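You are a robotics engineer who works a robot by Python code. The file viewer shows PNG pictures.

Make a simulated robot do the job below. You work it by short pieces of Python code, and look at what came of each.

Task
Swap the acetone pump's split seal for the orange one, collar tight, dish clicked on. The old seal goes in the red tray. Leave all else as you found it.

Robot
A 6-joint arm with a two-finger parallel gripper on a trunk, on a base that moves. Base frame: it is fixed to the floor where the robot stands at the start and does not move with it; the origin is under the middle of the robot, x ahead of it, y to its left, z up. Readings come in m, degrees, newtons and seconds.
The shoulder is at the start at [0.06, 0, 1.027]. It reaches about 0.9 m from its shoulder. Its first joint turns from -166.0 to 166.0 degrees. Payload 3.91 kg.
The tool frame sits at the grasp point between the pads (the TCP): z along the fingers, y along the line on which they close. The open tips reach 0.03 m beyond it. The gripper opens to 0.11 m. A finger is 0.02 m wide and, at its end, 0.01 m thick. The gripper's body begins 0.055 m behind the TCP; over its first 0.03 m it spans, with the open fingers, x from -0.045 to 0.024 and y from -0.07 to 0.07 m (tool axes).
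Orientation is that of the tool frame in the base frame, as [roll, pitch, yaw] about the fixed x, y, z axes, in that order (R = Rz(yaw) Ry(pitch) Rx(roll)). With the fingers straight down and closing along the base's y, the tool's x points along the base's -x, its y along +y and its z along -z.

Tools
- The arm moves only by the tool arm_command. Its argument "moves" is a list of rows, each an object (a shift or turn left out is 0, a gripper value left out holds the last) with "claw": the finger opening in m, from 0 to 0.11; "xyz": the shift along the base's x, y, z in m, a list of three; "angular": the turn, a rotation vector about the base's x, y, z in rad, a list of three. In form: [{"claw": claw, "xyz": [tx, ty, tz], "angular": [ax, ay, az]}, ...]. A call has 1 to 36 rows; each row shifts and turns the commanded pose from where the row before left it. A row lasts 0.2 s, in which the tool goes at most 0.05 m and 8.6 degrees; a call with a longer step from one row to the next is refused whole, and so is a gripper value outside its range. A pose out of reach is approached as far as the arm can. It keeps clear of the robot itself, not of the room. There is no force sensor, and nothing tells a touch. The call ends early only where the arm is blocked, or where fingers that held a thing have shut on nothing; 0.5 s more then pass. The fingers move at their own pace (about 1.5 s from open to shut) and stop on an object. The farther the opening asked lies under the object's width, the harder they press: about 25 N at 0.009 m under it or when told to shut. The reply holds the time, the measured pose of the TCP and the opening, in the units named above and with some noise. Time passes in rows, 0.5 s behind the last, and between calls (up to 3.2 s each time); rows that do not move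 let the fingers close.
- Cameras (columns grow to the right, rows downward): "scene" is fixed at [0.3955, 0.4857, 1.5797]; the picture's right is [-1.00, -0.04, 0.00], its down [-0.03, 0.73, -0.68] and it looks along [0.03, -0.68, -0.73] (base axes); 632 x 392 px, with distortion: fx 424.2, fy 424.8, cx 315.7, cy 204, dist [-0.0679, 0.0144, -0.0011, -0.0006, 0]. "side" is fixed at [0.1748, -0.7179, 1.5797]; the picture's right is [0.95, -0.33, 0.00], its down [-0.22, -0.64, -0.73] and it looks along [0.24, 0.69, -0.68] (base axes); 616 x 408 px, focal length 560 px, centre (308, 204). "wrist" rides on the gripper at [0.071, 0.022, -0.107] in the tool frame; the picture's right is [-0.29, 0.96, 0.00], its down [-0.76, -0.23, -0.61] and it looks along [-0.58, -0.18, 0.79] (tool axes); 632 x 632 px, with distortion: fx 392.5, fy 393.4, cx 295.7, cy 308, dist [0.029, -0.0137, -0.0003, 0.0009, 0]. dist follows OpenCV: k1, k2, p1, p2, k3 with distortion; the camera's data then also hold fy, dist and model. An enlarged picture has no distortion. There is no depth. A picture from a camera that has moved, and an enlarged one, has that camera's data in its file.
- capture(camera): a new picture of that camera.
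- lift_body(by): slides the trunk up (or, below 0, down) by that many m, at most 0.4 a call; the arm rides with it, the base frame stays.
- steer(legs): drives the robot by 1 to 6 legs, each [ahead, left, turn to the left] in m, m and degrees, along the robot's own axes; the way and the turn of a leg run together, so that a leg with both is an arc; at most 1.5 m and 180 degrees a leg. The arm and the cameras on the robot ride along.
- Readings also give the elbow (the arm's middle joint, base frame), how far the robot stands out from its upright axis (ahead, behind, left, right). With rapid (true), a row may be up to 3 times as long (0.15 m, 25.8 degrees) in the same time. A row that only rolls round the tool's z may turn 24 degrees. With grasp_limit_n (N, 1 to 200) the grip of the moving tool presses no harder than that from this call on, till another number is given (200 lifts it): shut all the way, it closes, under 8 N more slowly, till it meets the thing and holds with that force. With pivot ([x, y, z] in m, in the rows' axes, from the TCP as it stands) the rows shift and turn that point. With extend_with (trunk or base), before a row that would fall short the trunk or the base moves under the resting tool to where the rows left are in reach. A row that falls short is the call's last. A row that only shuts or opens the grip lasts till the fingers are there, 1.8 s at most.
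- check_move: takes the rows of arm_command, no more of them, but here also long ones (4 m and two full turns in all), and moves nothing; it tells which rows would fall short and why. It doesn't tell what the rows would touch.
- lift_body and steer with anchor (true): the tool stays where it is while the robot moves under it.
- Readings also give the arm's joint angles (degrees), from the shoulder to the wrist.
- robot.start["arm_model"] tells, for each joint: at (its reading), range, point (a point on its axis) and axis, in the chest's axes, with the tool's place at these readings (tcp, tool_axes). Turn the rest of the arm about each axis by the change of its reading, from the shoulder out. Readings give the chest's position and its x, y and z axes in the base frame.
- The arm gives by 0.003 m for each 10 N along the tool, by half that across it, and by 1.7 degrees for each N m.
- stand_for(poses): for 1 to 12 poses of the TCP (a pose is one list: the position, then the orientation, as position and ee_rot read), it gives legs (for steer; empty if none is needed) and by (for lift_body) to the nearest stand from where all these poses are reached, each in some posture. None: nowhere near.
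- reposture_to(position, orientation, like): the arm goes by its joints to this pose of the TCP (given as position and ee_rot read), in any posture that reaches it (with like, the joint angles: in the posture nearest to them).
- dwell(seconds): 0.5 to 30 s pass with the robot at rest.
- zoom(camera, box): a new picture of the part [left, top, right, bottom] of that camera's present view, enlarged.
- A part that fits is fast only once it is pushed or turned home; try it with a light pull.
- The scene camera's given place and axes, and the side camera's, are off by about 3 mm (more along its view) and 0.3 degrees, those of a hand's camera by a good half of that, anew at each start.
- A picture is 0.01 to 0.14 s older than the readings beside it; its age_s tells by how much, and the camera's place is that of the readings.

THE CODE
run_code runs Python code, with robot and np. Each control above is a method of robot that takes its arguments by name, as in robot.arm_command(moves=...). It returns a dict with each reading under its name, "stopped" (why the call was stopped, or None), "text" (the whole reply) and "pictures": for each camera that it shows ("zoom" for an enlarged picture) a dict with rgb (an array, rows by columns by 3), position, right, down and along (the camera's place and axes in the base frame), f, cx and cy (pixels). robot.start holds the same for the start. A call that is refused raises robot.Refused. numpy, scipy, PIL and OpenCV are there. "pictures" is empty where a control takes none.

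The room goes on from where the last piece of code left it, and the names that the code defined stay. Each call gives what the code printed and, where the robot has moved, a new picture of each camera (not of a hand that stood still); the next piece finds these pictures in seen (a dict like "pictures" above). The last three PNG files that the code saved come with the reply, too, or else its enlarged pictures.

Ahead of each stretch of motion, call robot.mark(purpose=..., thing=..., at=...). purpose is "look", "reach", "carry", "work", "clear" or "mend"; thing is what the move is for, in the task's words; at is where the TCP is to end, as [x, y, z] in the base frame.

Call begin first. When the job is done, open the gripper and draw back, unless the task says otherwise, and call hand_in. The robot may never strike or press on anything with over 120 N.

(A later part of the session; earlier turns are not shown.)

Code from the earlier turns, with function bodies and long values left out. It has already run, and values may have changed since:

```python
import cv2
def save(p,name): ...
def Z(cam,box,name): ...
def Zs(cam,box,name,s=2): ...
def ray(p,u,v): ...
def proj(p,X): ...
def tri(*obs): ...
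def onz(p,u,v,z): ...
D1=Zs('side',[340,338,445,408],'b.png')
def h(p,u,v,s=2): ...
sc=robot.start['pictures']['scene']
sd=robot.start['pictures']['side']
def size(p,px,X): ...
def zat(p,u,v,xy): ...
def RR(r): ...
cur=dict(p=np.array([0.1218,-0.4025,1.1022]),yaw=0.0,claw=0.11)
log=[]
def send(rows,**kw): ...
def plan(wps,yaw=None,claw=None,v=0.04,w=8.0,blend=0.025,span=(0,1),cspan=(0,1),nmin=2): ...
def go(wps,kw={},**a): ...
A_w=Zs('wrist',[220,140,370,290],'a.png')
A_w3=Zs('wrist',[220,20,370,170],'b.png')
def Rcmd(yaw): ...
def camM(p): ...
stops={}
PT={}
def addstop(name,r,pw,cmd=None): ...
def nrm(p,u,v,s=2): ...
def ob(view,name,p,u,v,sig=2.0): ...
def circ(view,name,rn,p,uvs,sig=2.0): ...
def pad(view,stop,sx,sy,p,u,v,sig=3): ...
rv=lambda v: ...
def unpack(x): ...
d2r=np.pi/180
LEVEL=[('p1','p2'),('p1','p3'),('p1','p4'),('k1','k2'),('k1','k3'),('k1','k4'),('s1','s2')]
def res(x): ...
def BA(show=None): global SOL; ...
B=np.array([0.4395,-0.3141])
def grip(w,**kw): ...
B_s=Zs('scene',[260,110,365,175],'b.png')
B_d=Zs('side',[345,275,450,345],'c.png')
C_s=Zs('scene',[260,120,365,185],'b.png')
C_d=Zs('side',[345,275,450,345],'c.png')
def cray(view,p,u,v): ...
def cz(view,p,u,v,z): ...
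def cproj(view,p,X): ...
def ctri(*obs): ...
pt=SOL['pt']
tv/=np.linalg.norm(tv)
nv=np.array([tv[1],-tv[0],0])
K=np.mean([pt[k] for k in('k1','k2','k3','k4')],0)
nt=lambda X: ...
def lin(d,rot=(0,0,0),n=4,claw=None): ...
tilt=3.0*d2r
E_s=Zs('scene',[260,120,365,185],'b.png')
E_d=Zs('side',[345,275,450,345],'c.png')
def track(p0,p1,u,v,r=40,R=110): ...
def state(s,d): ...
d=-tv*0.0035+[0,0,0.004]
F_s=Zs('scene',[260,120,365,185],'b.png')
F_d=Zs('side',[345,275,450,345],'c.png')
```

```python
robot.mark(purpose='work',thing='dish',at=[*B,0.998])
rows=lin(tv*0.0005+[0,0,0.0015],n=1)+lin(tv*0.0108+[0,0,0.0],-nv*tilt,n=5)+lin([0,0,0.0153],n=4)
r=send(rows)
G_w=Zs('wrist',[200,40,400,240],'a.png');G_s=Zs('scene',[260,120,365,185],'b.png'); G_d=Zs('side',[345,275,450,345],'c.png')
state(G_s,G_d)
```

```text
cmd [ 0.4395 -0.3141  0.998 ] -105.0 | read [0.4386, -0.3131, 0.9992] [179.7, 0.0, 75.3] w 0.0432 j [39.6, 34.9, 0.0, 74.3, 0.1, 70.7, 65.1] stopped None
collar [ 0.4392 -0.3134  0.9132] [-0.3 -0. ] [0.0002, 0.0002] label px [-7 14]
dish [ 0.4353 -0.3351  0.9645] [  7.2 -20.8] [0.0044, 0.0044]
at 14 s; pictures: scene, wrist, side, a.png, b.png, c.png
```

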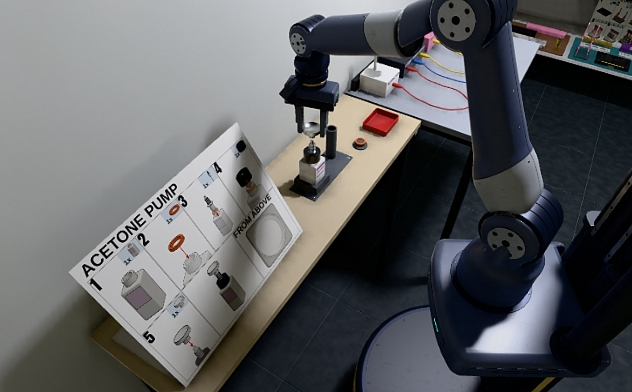

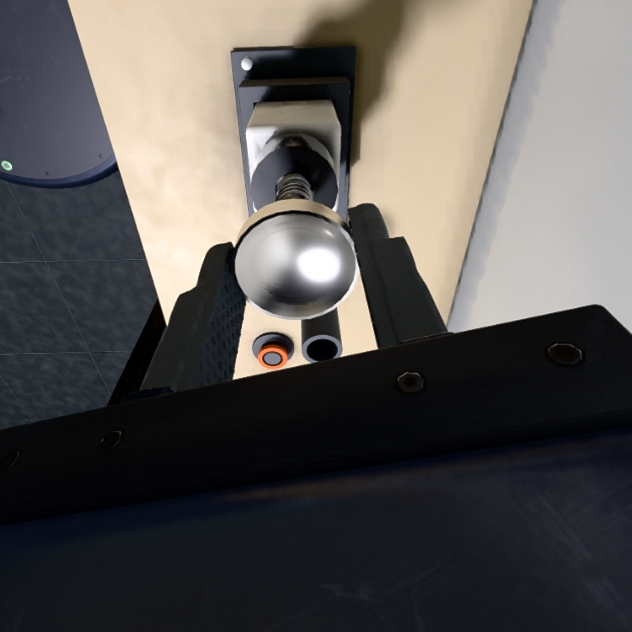

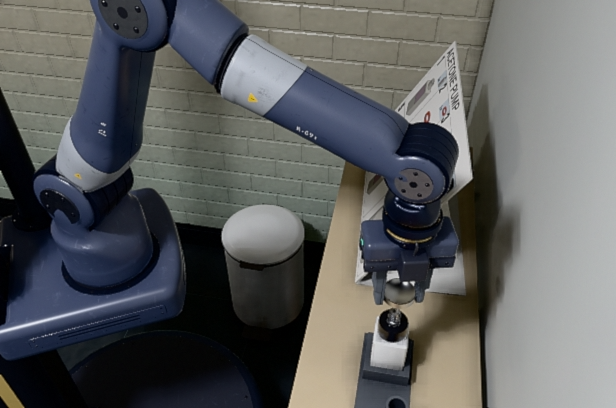

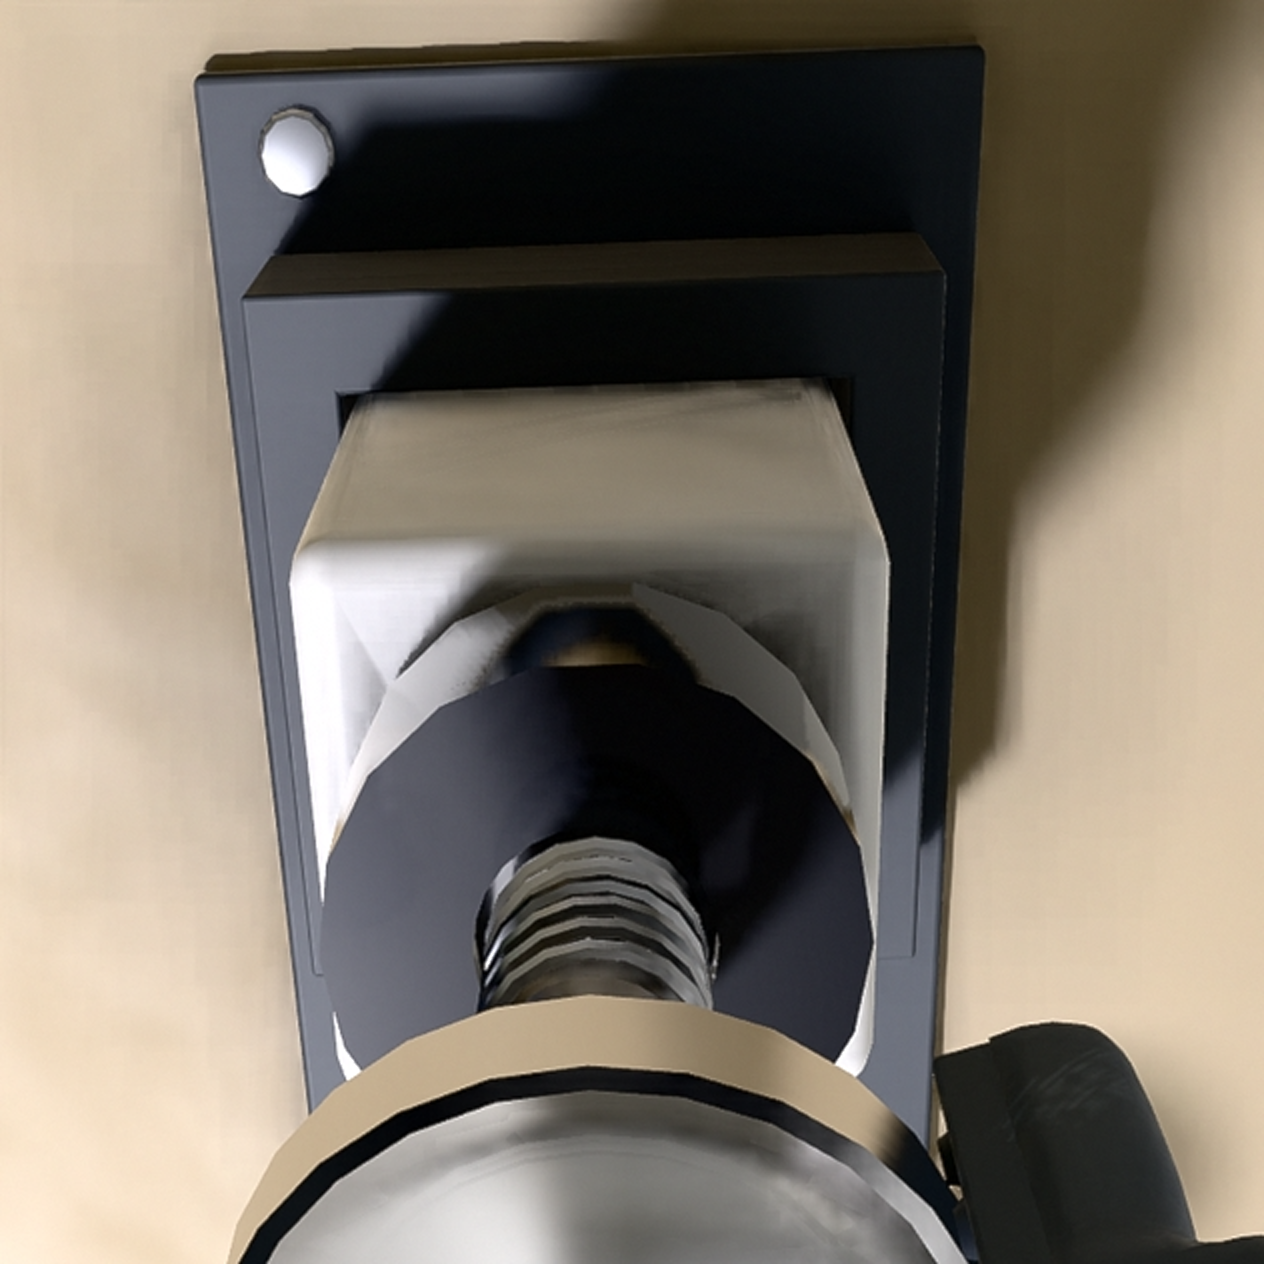

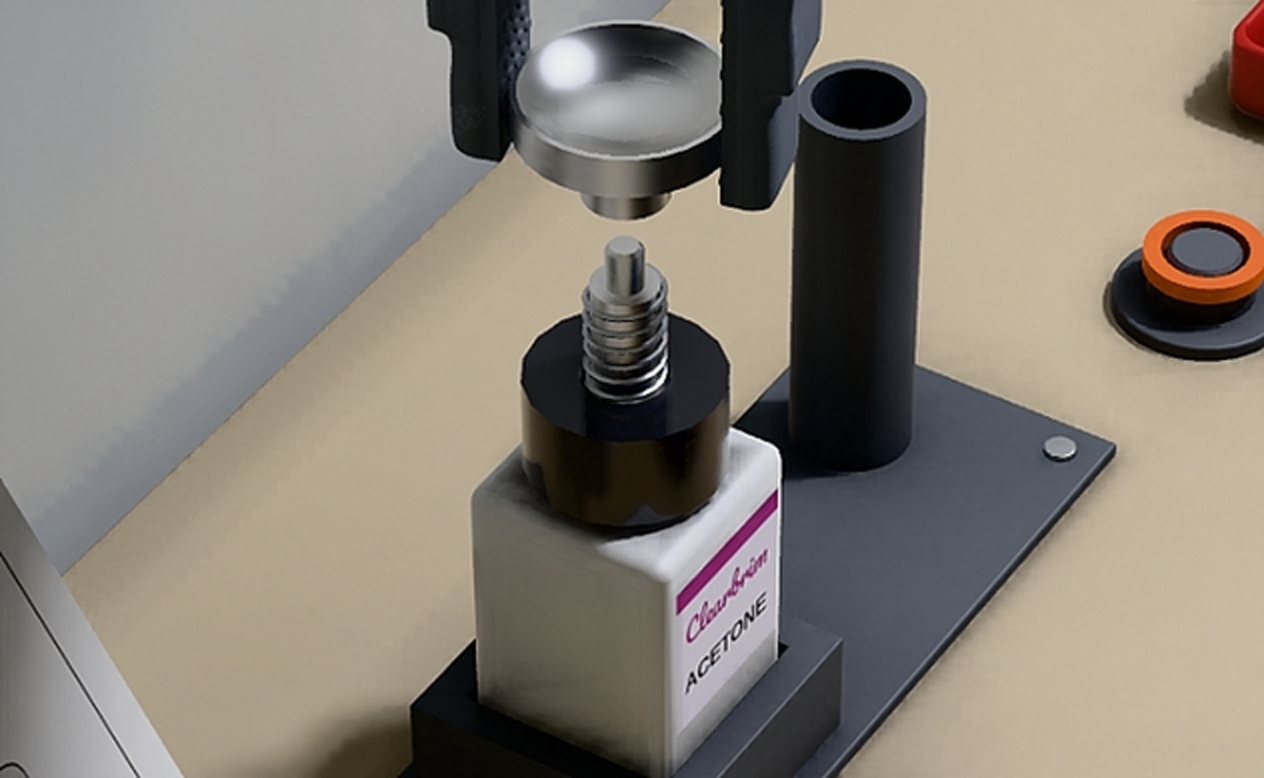

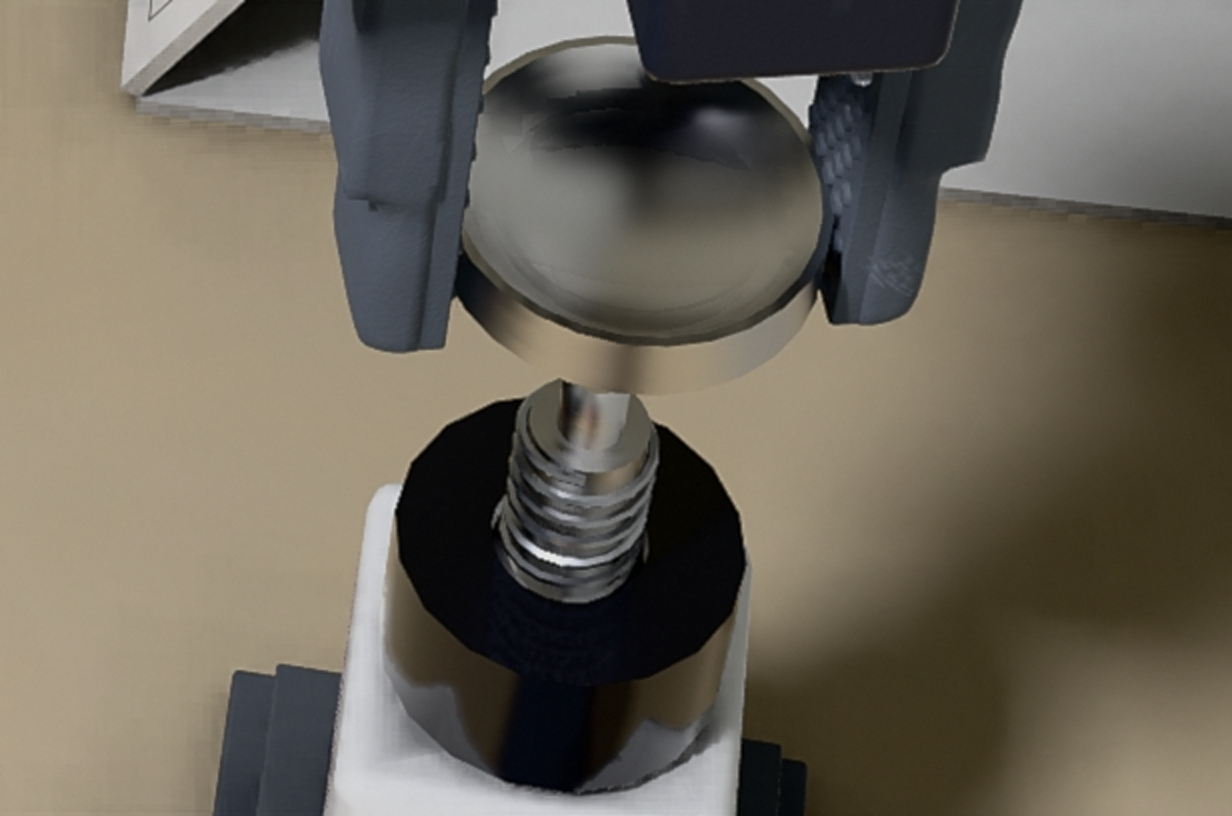

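```python
def czat(view,p,u,v,xy):
    o,d=cray(view,p,u,v); t=((np.array(xy)-o[:2])@d[:2])/(d[:2]@d[:2]); return (o+t*d).round(4)
print('shoulder',ctri(('scene',G_s,625,283),('side',G_d,592,425)))
X,e=ctri(('scene',G_s,628,90),('side',G_d,640,190));print('dish',X,e)
hb=czat('scene',G_s,626,220,X[:2]+[0,.0088]);print('hub bottom',hb,'stem top',czat('scene',G_s,625,245,[.4392,-.3134]))
W=lambda n,t,z: np.r_[(K+n*nv+t*tv)[:2],z]
dz=0.998-hb[2]; print(dz)
DS=W(-0.08,0.06,0.8+dz)
robot.mark(purpose='carry',thing='dish',at=DS.tolist())
r=go([W(-0.08,0.06,1.003),DS+[0,0,0.004]],v=0.035,blend=0.04)
u=proj(sc,[DS-[0,0,.045]])[0]; H_s=Zs('scene',[int(u[0]-52),int(u[1]-32),int(u[0]+53),int(u[1]+33)],'b.png')
u=proj(sd,[DS-[0,0,.045]])[0]; H_d=Zs('side',[int(u[0]-52),int(u[1]-35),int(u[0]+53),int(u[1]+35)],'c.png')
```

```text
shoulder (array([ 0.4393, -0.3132,  0.9365]), [0.0001, 0.0001])
dish [ 0.4389 -0.3146  0.9831] [0.0005, 0.0005]
hub bottom [ 0.4385 -0.3058  0.9582] stem top [ 0.4392 -0.3134  0.9459]
0.03979999999999995
cmd [ 0.3999 -0.2216  0.8438] -105.0 | read [0.3984, -0.2219, 0.8419] [179.8, -0.1, 75.3] w 0.0432 j [33.2, 40.0, 0.0, 100.0, 0.2, 39.9, 71.4] stopped None
at 16 s; pictures: scene, wrist, side, b.png, c.png
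```

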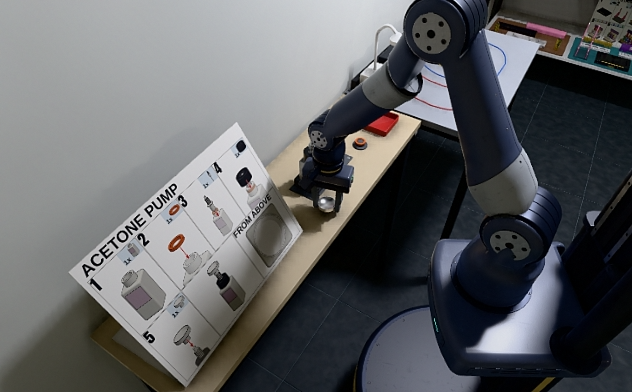

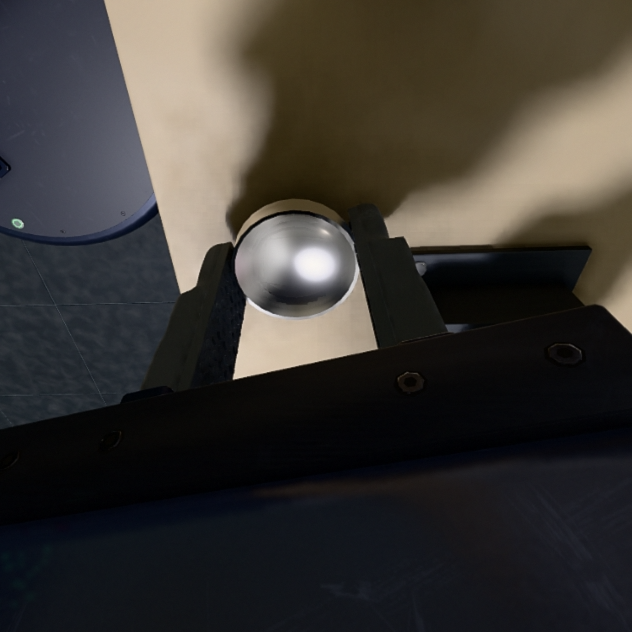

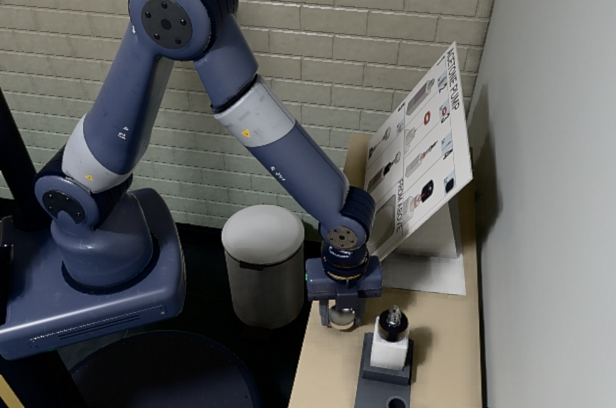

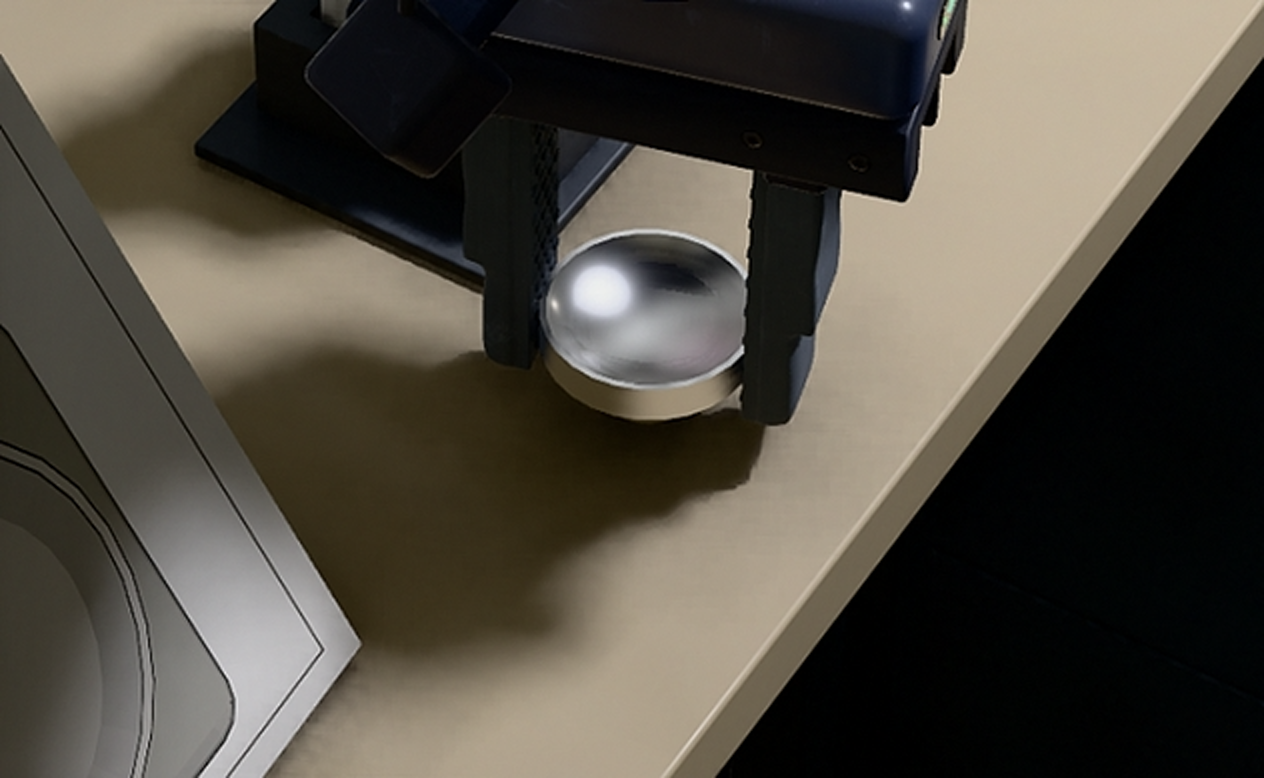

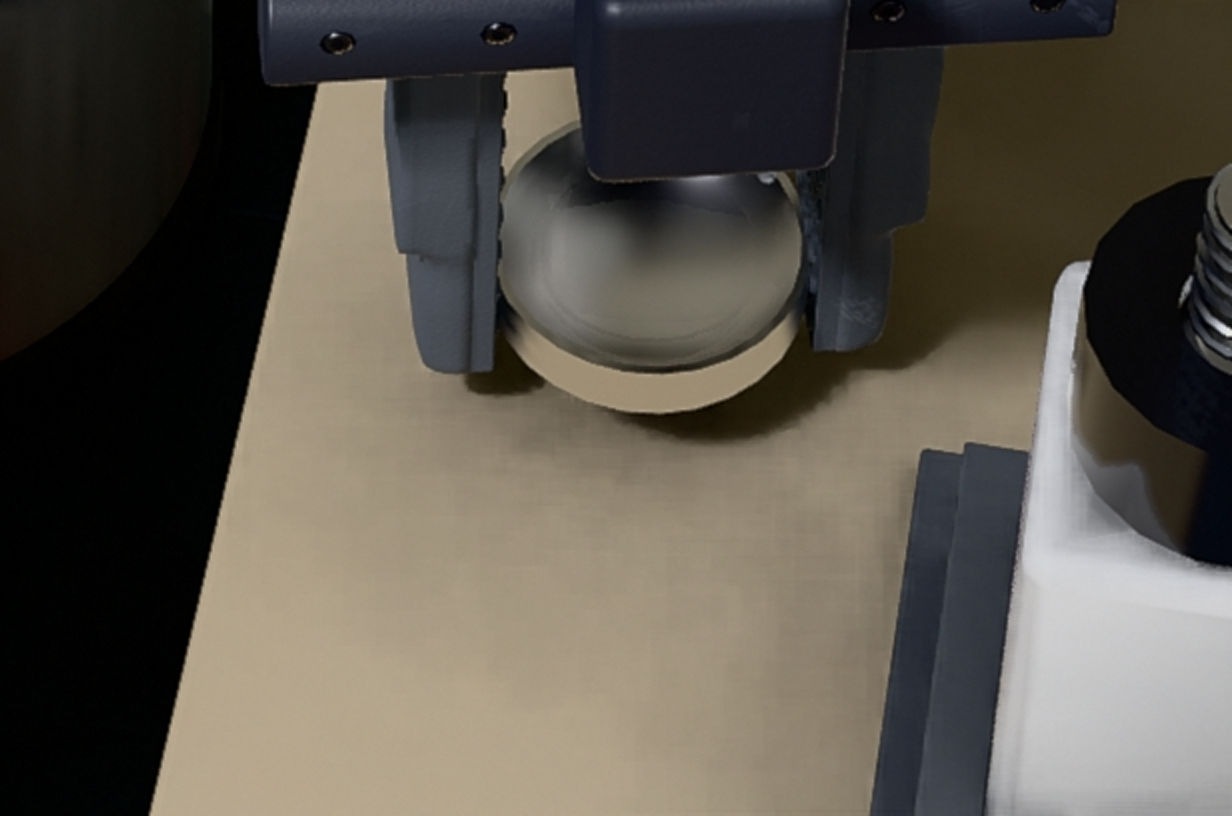

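```python
X,e=ctri(('scene',H_s,648,309),('side',H_d,651,243));print(X,e)
ang=[np.degrees(np.arctan2(*(cz('A',A_w,*q,0.913)-pt['collar'])[[1,0]])) for q in [(298,305),(345,205),(433,122),(548,72),(675,68),(793,108),(886,186),(946,291),(962,408)]];print(np.round(ang,1))
drop=float(np.clip(X[2]-0.8253+0.0006,0.002,0.005))
r=send(lin([0,0,-drop],n=2)); DS=cur['p'].copy()
robot.mark(purpose='clear',thing='dish',at=(DS+[0,0,0.04]).tolist())
r=grip(0.066)
H_w=Zs('wrist',[200,180,400,380],'a.png')
robot.mark(purpose='reach',thing='collar',at=[*B,0.922])
r=go([[*DS[:2],1.0],[*B,1.0],[*B,0.955]],yaw=-195,span=(0.2,0.95),blend=0.04)
I_r=r; I_w=Zs('wrist',[160,100,430,370],'b.png'); I_s=Zs('scene',[260,120,365,185],'c.png')
```

```text
[ 0.399  -0.2223  0.8279] [0.0001, 0.0001]
[129.3 110.7  90.7  70.4  50.1  30.1  10.3  -9.9 -30.2]
cmd [ 0.3999 -0.2216  0.8406] -105.0 | read [0.4003, -0.2214, 0.8387] [179.8, 0.0, 75.3] w 0.0432 j [33.1, 40.4, 0.0, 100.0, 0.2, 39.4, 71.5] stopped None
cmd [ 0.3999 -0.2216  0.8406] -105.0 | read [0.4003, -0.2216, 0.8389] [179.8, 0.0, 75.3] w 0.0662 j [33.2, 40.4, 0.0, 100.0, 0.1, 39.5, 71.5] stopped None
cmd [ 0.4395 -0.3141  0.955 ] -195.0 | read [0.4395, -0.3146, 0.9541] [-179.9, 0.0, -15.0] w 0.0662 j [39.7, 38.2, 0.0, 77.3, 0.1, 64.5, 155.3] stopped None
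at 21 s; pictures: scene, wrist, side, a.png, b.png, c.png
```

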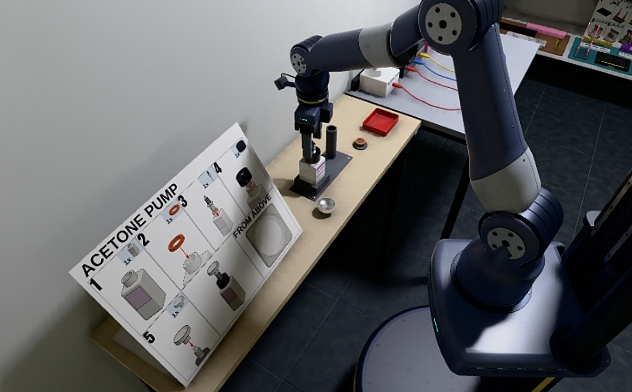

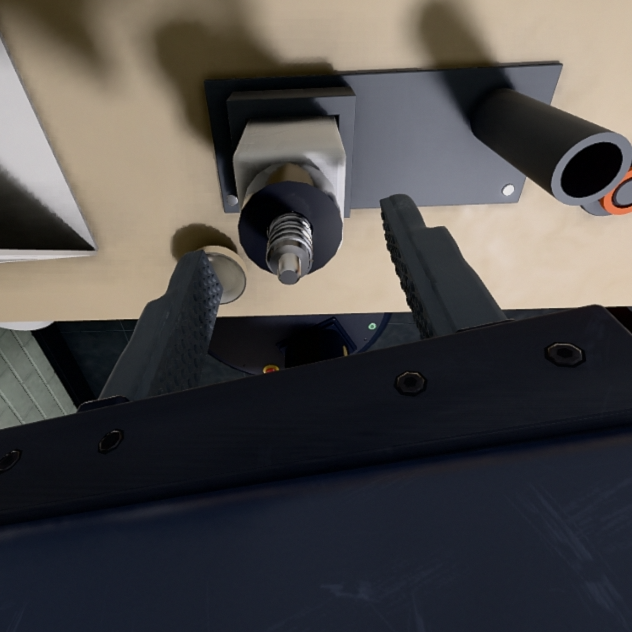

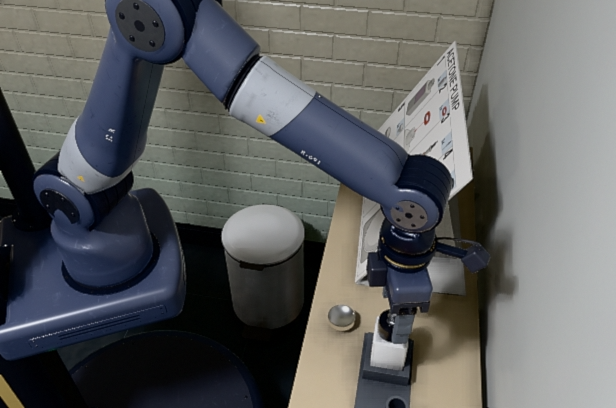

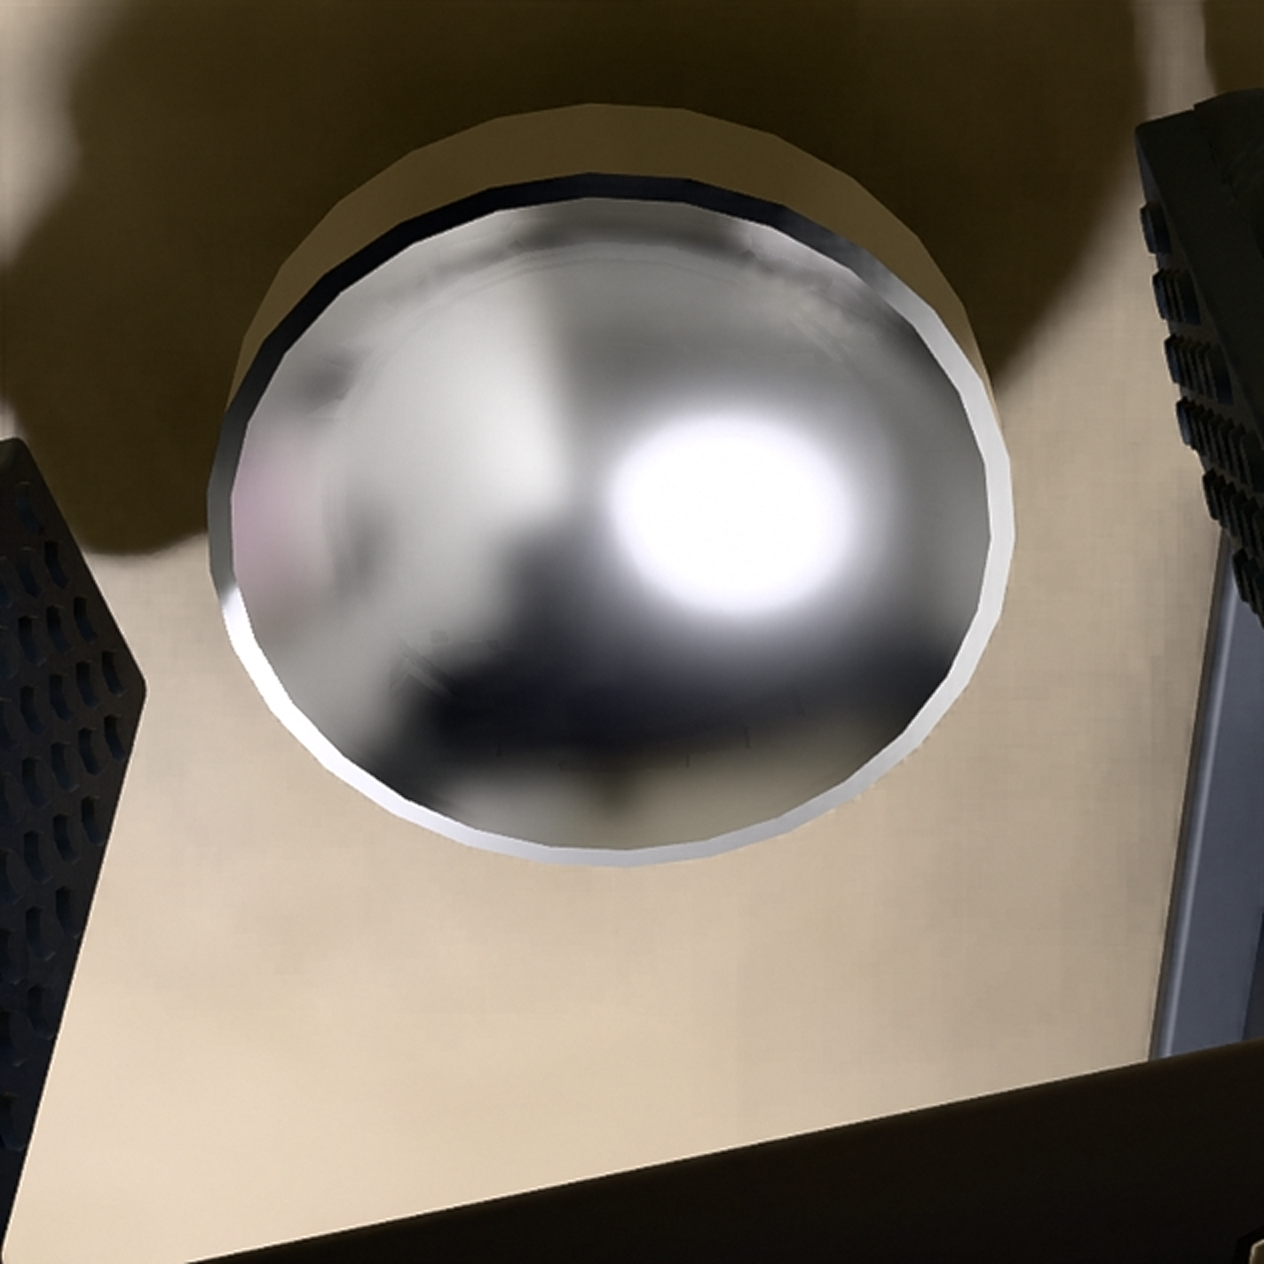

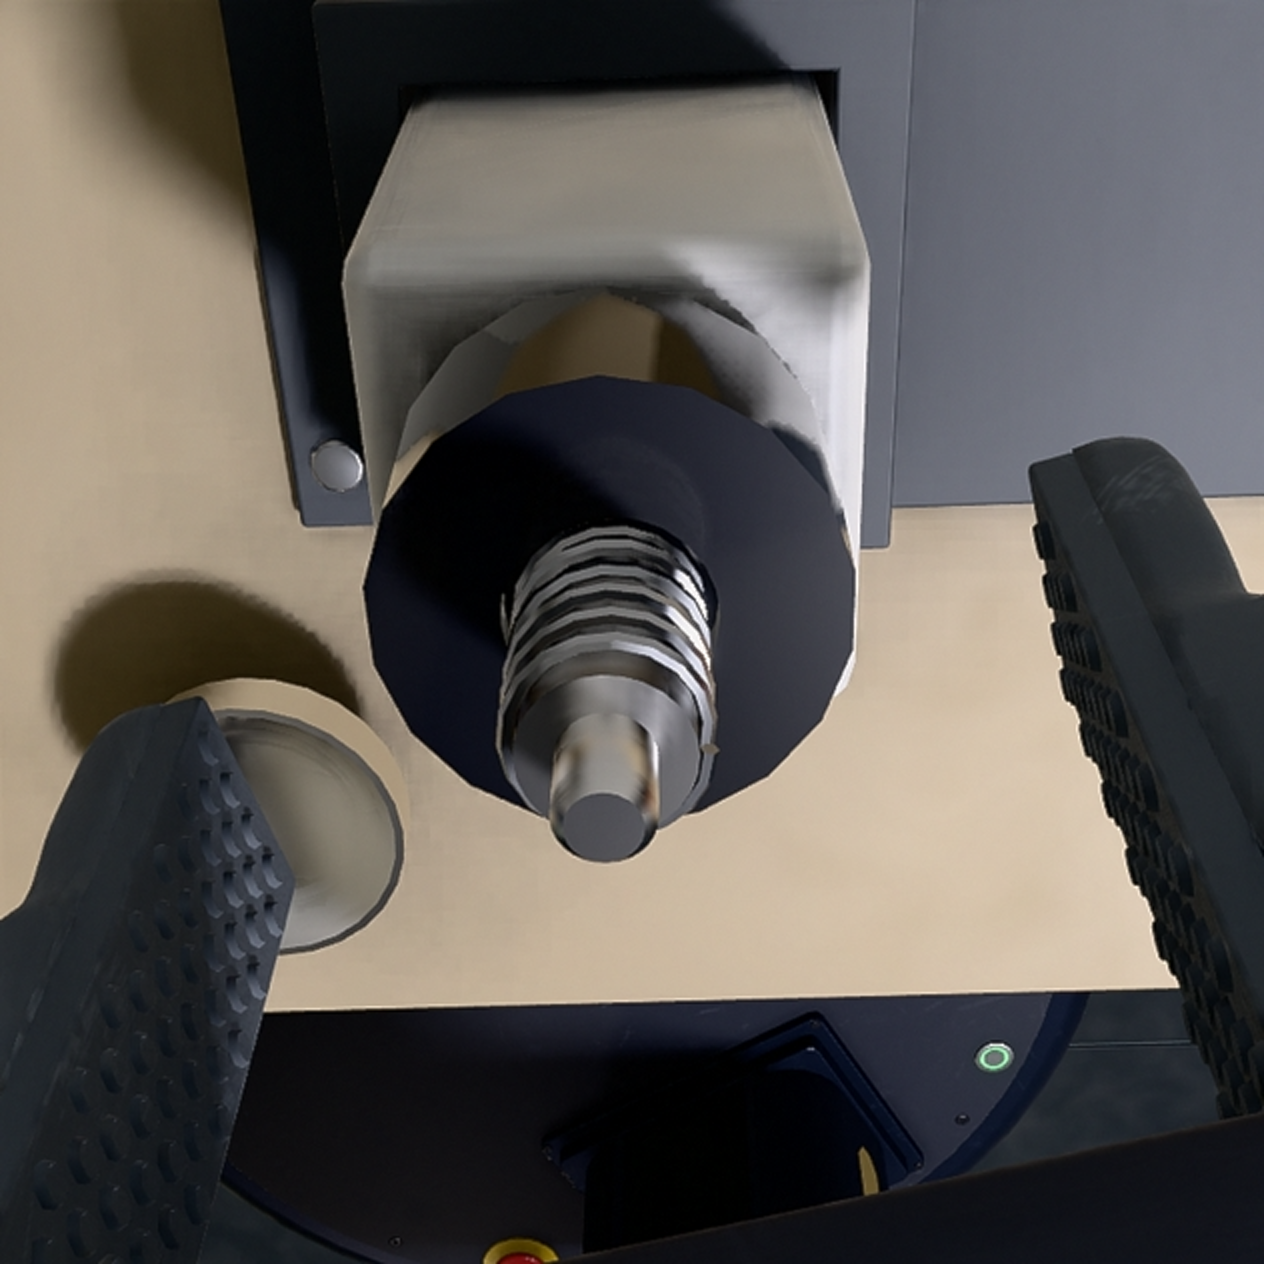

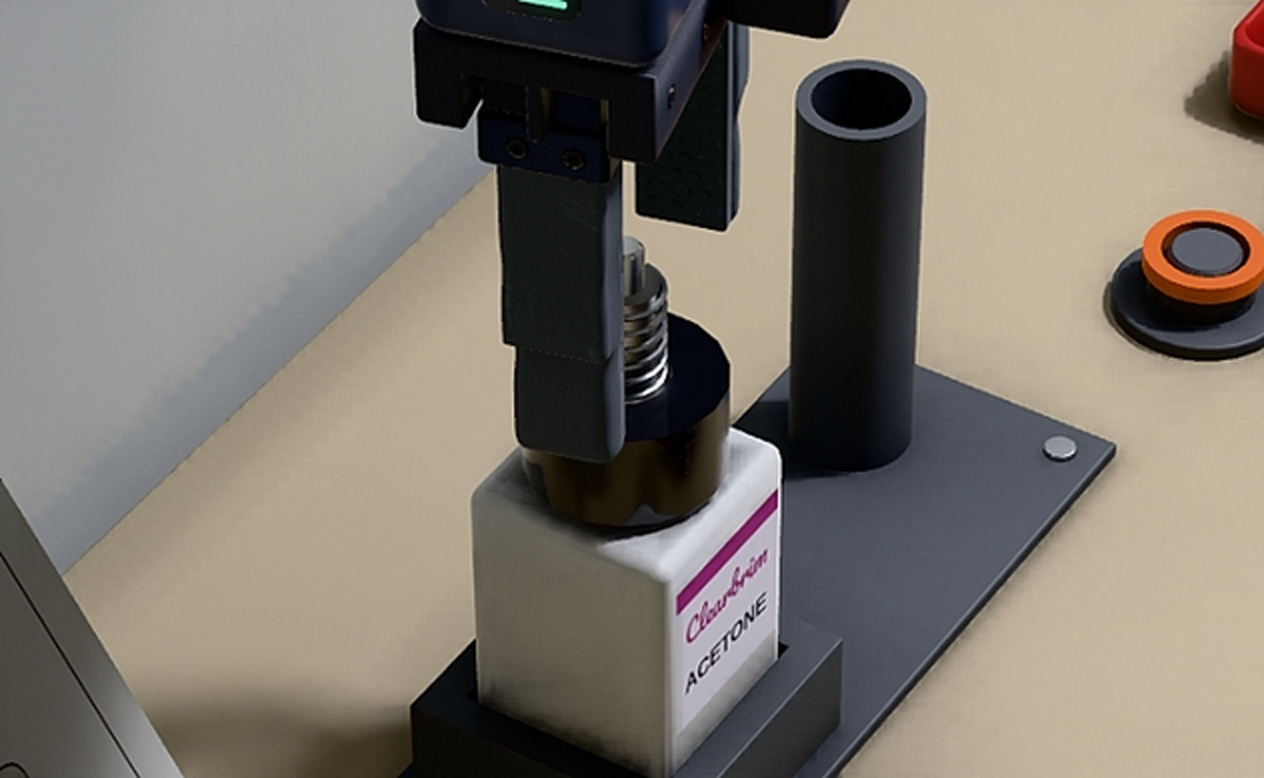

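```python
stops.pop('B',None)
addstop('I',I_r,I_w)
ob('I','s2',I_w,337,466); ob('I','p3',I_w,302,527,3); ob('I','k1',I_w,891,547,3)
pad('I','I',1,-1,I_w,203,696,3);pad('I','I',-1,-1,I_w,296,879,3);pad('I','I',1,1,I_w,1028,463,3)
pad('scene','I',1,1,I_s,635,215);pad('scene','I',-1,1,I_s,727,231)
PT['collar2']=[.4392,-.3134,.913]; PT['stem']=[.4392,-.3134,.946]
circ('I','collar2','collar',I_w,[(599,376),(690,386),(770,428),(828,491),(857,569),(853,647),(823,720),(771,777),(409,732),(373,662),(363,586),(386,507),(437,440),(511,393),(464,783)],3)
ob('scene','collar2',G_s,625,373,3); ob('side','collar2',G_d,571,541,3)
ob('I','stem',I_w,605,827); ob('scene','stem',G_s,625,245)
LEVEL.append(('collar','collar2'))
o=BA(['collar2','stem','tube','seal','p1'])
I_w2=Zs('wrist',[440,40,632,232],'a.png')
```

```text
cost 13.8 196 max 1.2 -68 C [ 0.0706  0.0221 -0.1042] rot [-0.15 -0.11 -0.15] fs [-0.0001 -0.0005  0.0022] pad [0.0097 0.0009 0.0299]
tube [ 0.3935 -0.4249  0.8994] [0.5 0.6 1. ]
seal [ 0.3093 -0.481   0.8154] [0.6 0.7 1.2]
p1 [ 0.3306 -0.4239  0.8023] [0.6 0.7 1.1]
collar2 [ 0.4399 -0.313   0.9127] [0.5 0.5 0.9]
stem [ 0.44   -0.3131  0.9457] [0.6 0.5 0.9]
{'dish': np.float64(0.0226), 'collar': np.float64(0.0215), 'tube': np.float64(0.0144), 'tubei': np.float64(0.011), 'seal': np.float64(0.015)}
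0 [ 0.1215 -0.4025  1.1017] minus cmd [-0.3 -0.  -0.5] zaxis [-1.6e-03 -6.0e-04 -1.0e+00]
A [ 0.4435 -0.3104  1.0148] minus cmd [ 0.5  0.6 -0.2] zaxis [-0.0024  0.0013 -1.    ]
I [ 0.4387 -0.3146  0.9544] minus cmd [-0.8 -0.5 -0.6] zaxis [-9.0e-04  2.1e-03 -1.0e+00]
at 21 s; pictures: a.png
```

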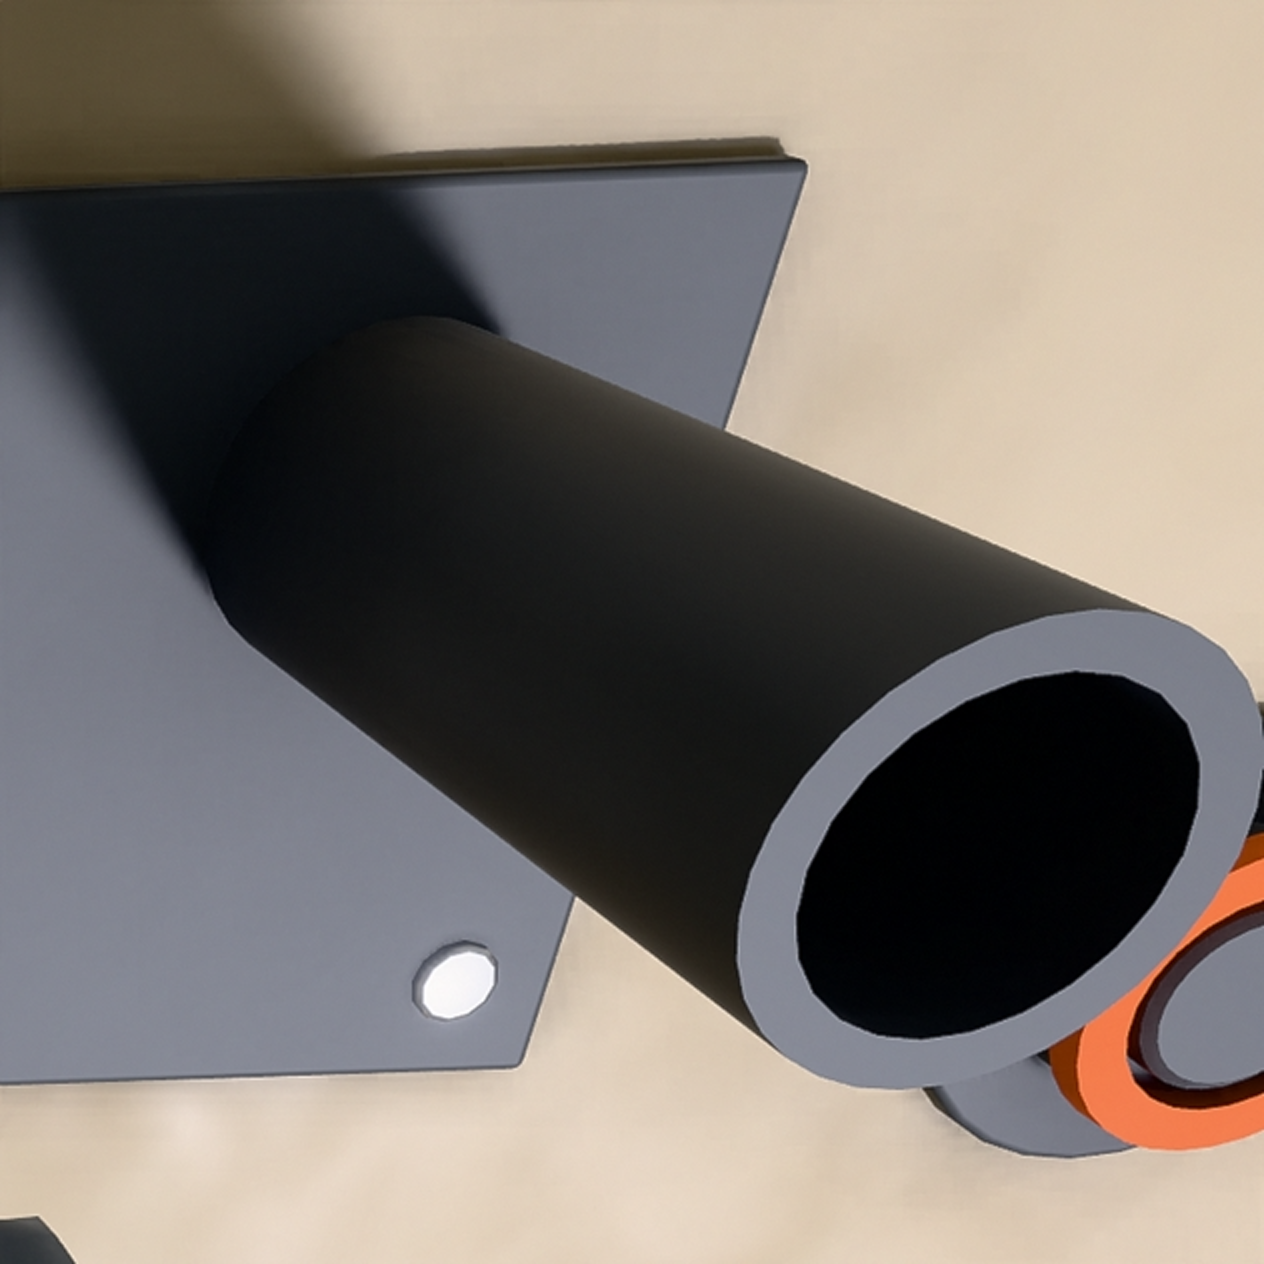

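```python
ob('I','s1',I_w2,458,984); ob('I','p1',I_w2,522,1068,4); ob('I','p2',I_w2,809,165,4)
circ('I','tube','tubei',I_w2,[(1077,671),(1123,675),(1160,695),(1186,729),(1199,770),(1197,819),(1157,916),(1076,995),(972,1036),(921,1039),(874,1029),(834,1003),(807,966),(797,919),(804,867),(827,813),(866,762),(915,719),(1025,675)],3)
o=BA(['collar2','stem','tube','seal','p1'])
B=SOL['pt']['collar2'][:2]+[0.0002,0]
robot.mark(purpose='reach',thing='collar',at=[*B,0.9225])
r=go([[*B,0.9225]],yaw=-190,v=0.02)
r=grip(0.0)
J_w=Zs('wrist',[160,100,430,370],'a.png'); J_s=Zs('scene',[260,120,365,185],'b.png'); J_d=robot.zoom(camera='side',box=[345,295,450,365])['pictures']['zoom']
def roll(deg,dz,step=20):
    n=2
    while True:
        sp=np.minimum(1,np.minimum((np.arange(n)+1)/3,(n-np.arange(n))/2))
        if sp.sum()*step>=abs(deg): break
        n+=1
    sp/=sp.sum()
    return [dict(xyz=[0,0,float(dz*s)],angular=[0,0,float(deg*s*d2r)]) for s in sp]
robot.mark(purpose='work',thing='collar',at=[*B,0.924])
try: r=send(roll(180,0.0015))
except robot.Refused as e:
    print(e); r=send(roll(180,0.0015,8.4))
K_s=Zs('scene',[260,120,365,185],'c.png')
```

```text
cost 41.3 221 max 4.1 201 C [ 0.0706  0.0221 -0.1046] rot [-0.07 -0.12 -0.15] fs [-0.0001 -0.0005  0.0043] pad [0.0097 0.0009 0.0299]
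tube [ 0.3935 -0.4251  0.8988] [0.5 0.5 0.9]
seal [ 0.3094 -0.4809  0.8149] [0.6 0.7 1.1]
p1 [ 0.3308 -0.424   0.8018] [0.6 0.6 1.1]
collar2 [ 0.4398 -0.3129  0.9125] [0.5 0.5 0.9]
stem [ 0.4399 -0.313   0.9457] [0.6 0.5 0.9]
{'dish': np.float64(0.0226), 'collar': np.float64(0.0215), 'tube': np.float64(0.0144), 'tubei': np.float64(0.0113), 'seal': np.float64(0.015)}
0 [ 0.1216 -0.4025  1.1018] minus cmd [-0.2  0.  -0.4] zaxis [-1.2e-03 -5.0e-04 -1.0e+00]
A [ 0.4435 -0.3105  1.0147] minus cmd [ 0.5  0.5 -0.3] zaxis [-0.0025  0.0013 -1.    ]
I [ 0.4386 -0.3146  0.9545] minus cmd [-0.9 -0.5 -0.5] zaxis [-5.0e-04  1.8e-03 -1.0e+00]
cmd [ 0.44   -0.3129  0.9225] -190.0 | read [0.44, -0.3129, 0.924] [-179.8, 0.2, -9.9] w 0.0662 j [39.5, 41.1, 0.0, 78.7, 0.0, 60.5, 150.5] stopped None
cmd [ 0.44   -0.3129  0.9225] -190.0 | read [0.4403, -0.3128, 0.9243] [179.8, -0.2, -10.1] w 0.0403 j [39.4, 40.8, 0.0, 79.1, 0.0, 59.9, 150.6] stopped None
cmd [ 0.44   -0.3129  0.924 ] -10.0 | read [0.4394, -0.3131, 0.9254] [179.9, -0.4, 169.9] w 0.0403 j [39.4, 40.9, 0.0, 78.7, -0.2, 60.7, -29.2] stopped None
at 26 s; pictures: scene, wrist, side, a.png, b.png, c.png
```

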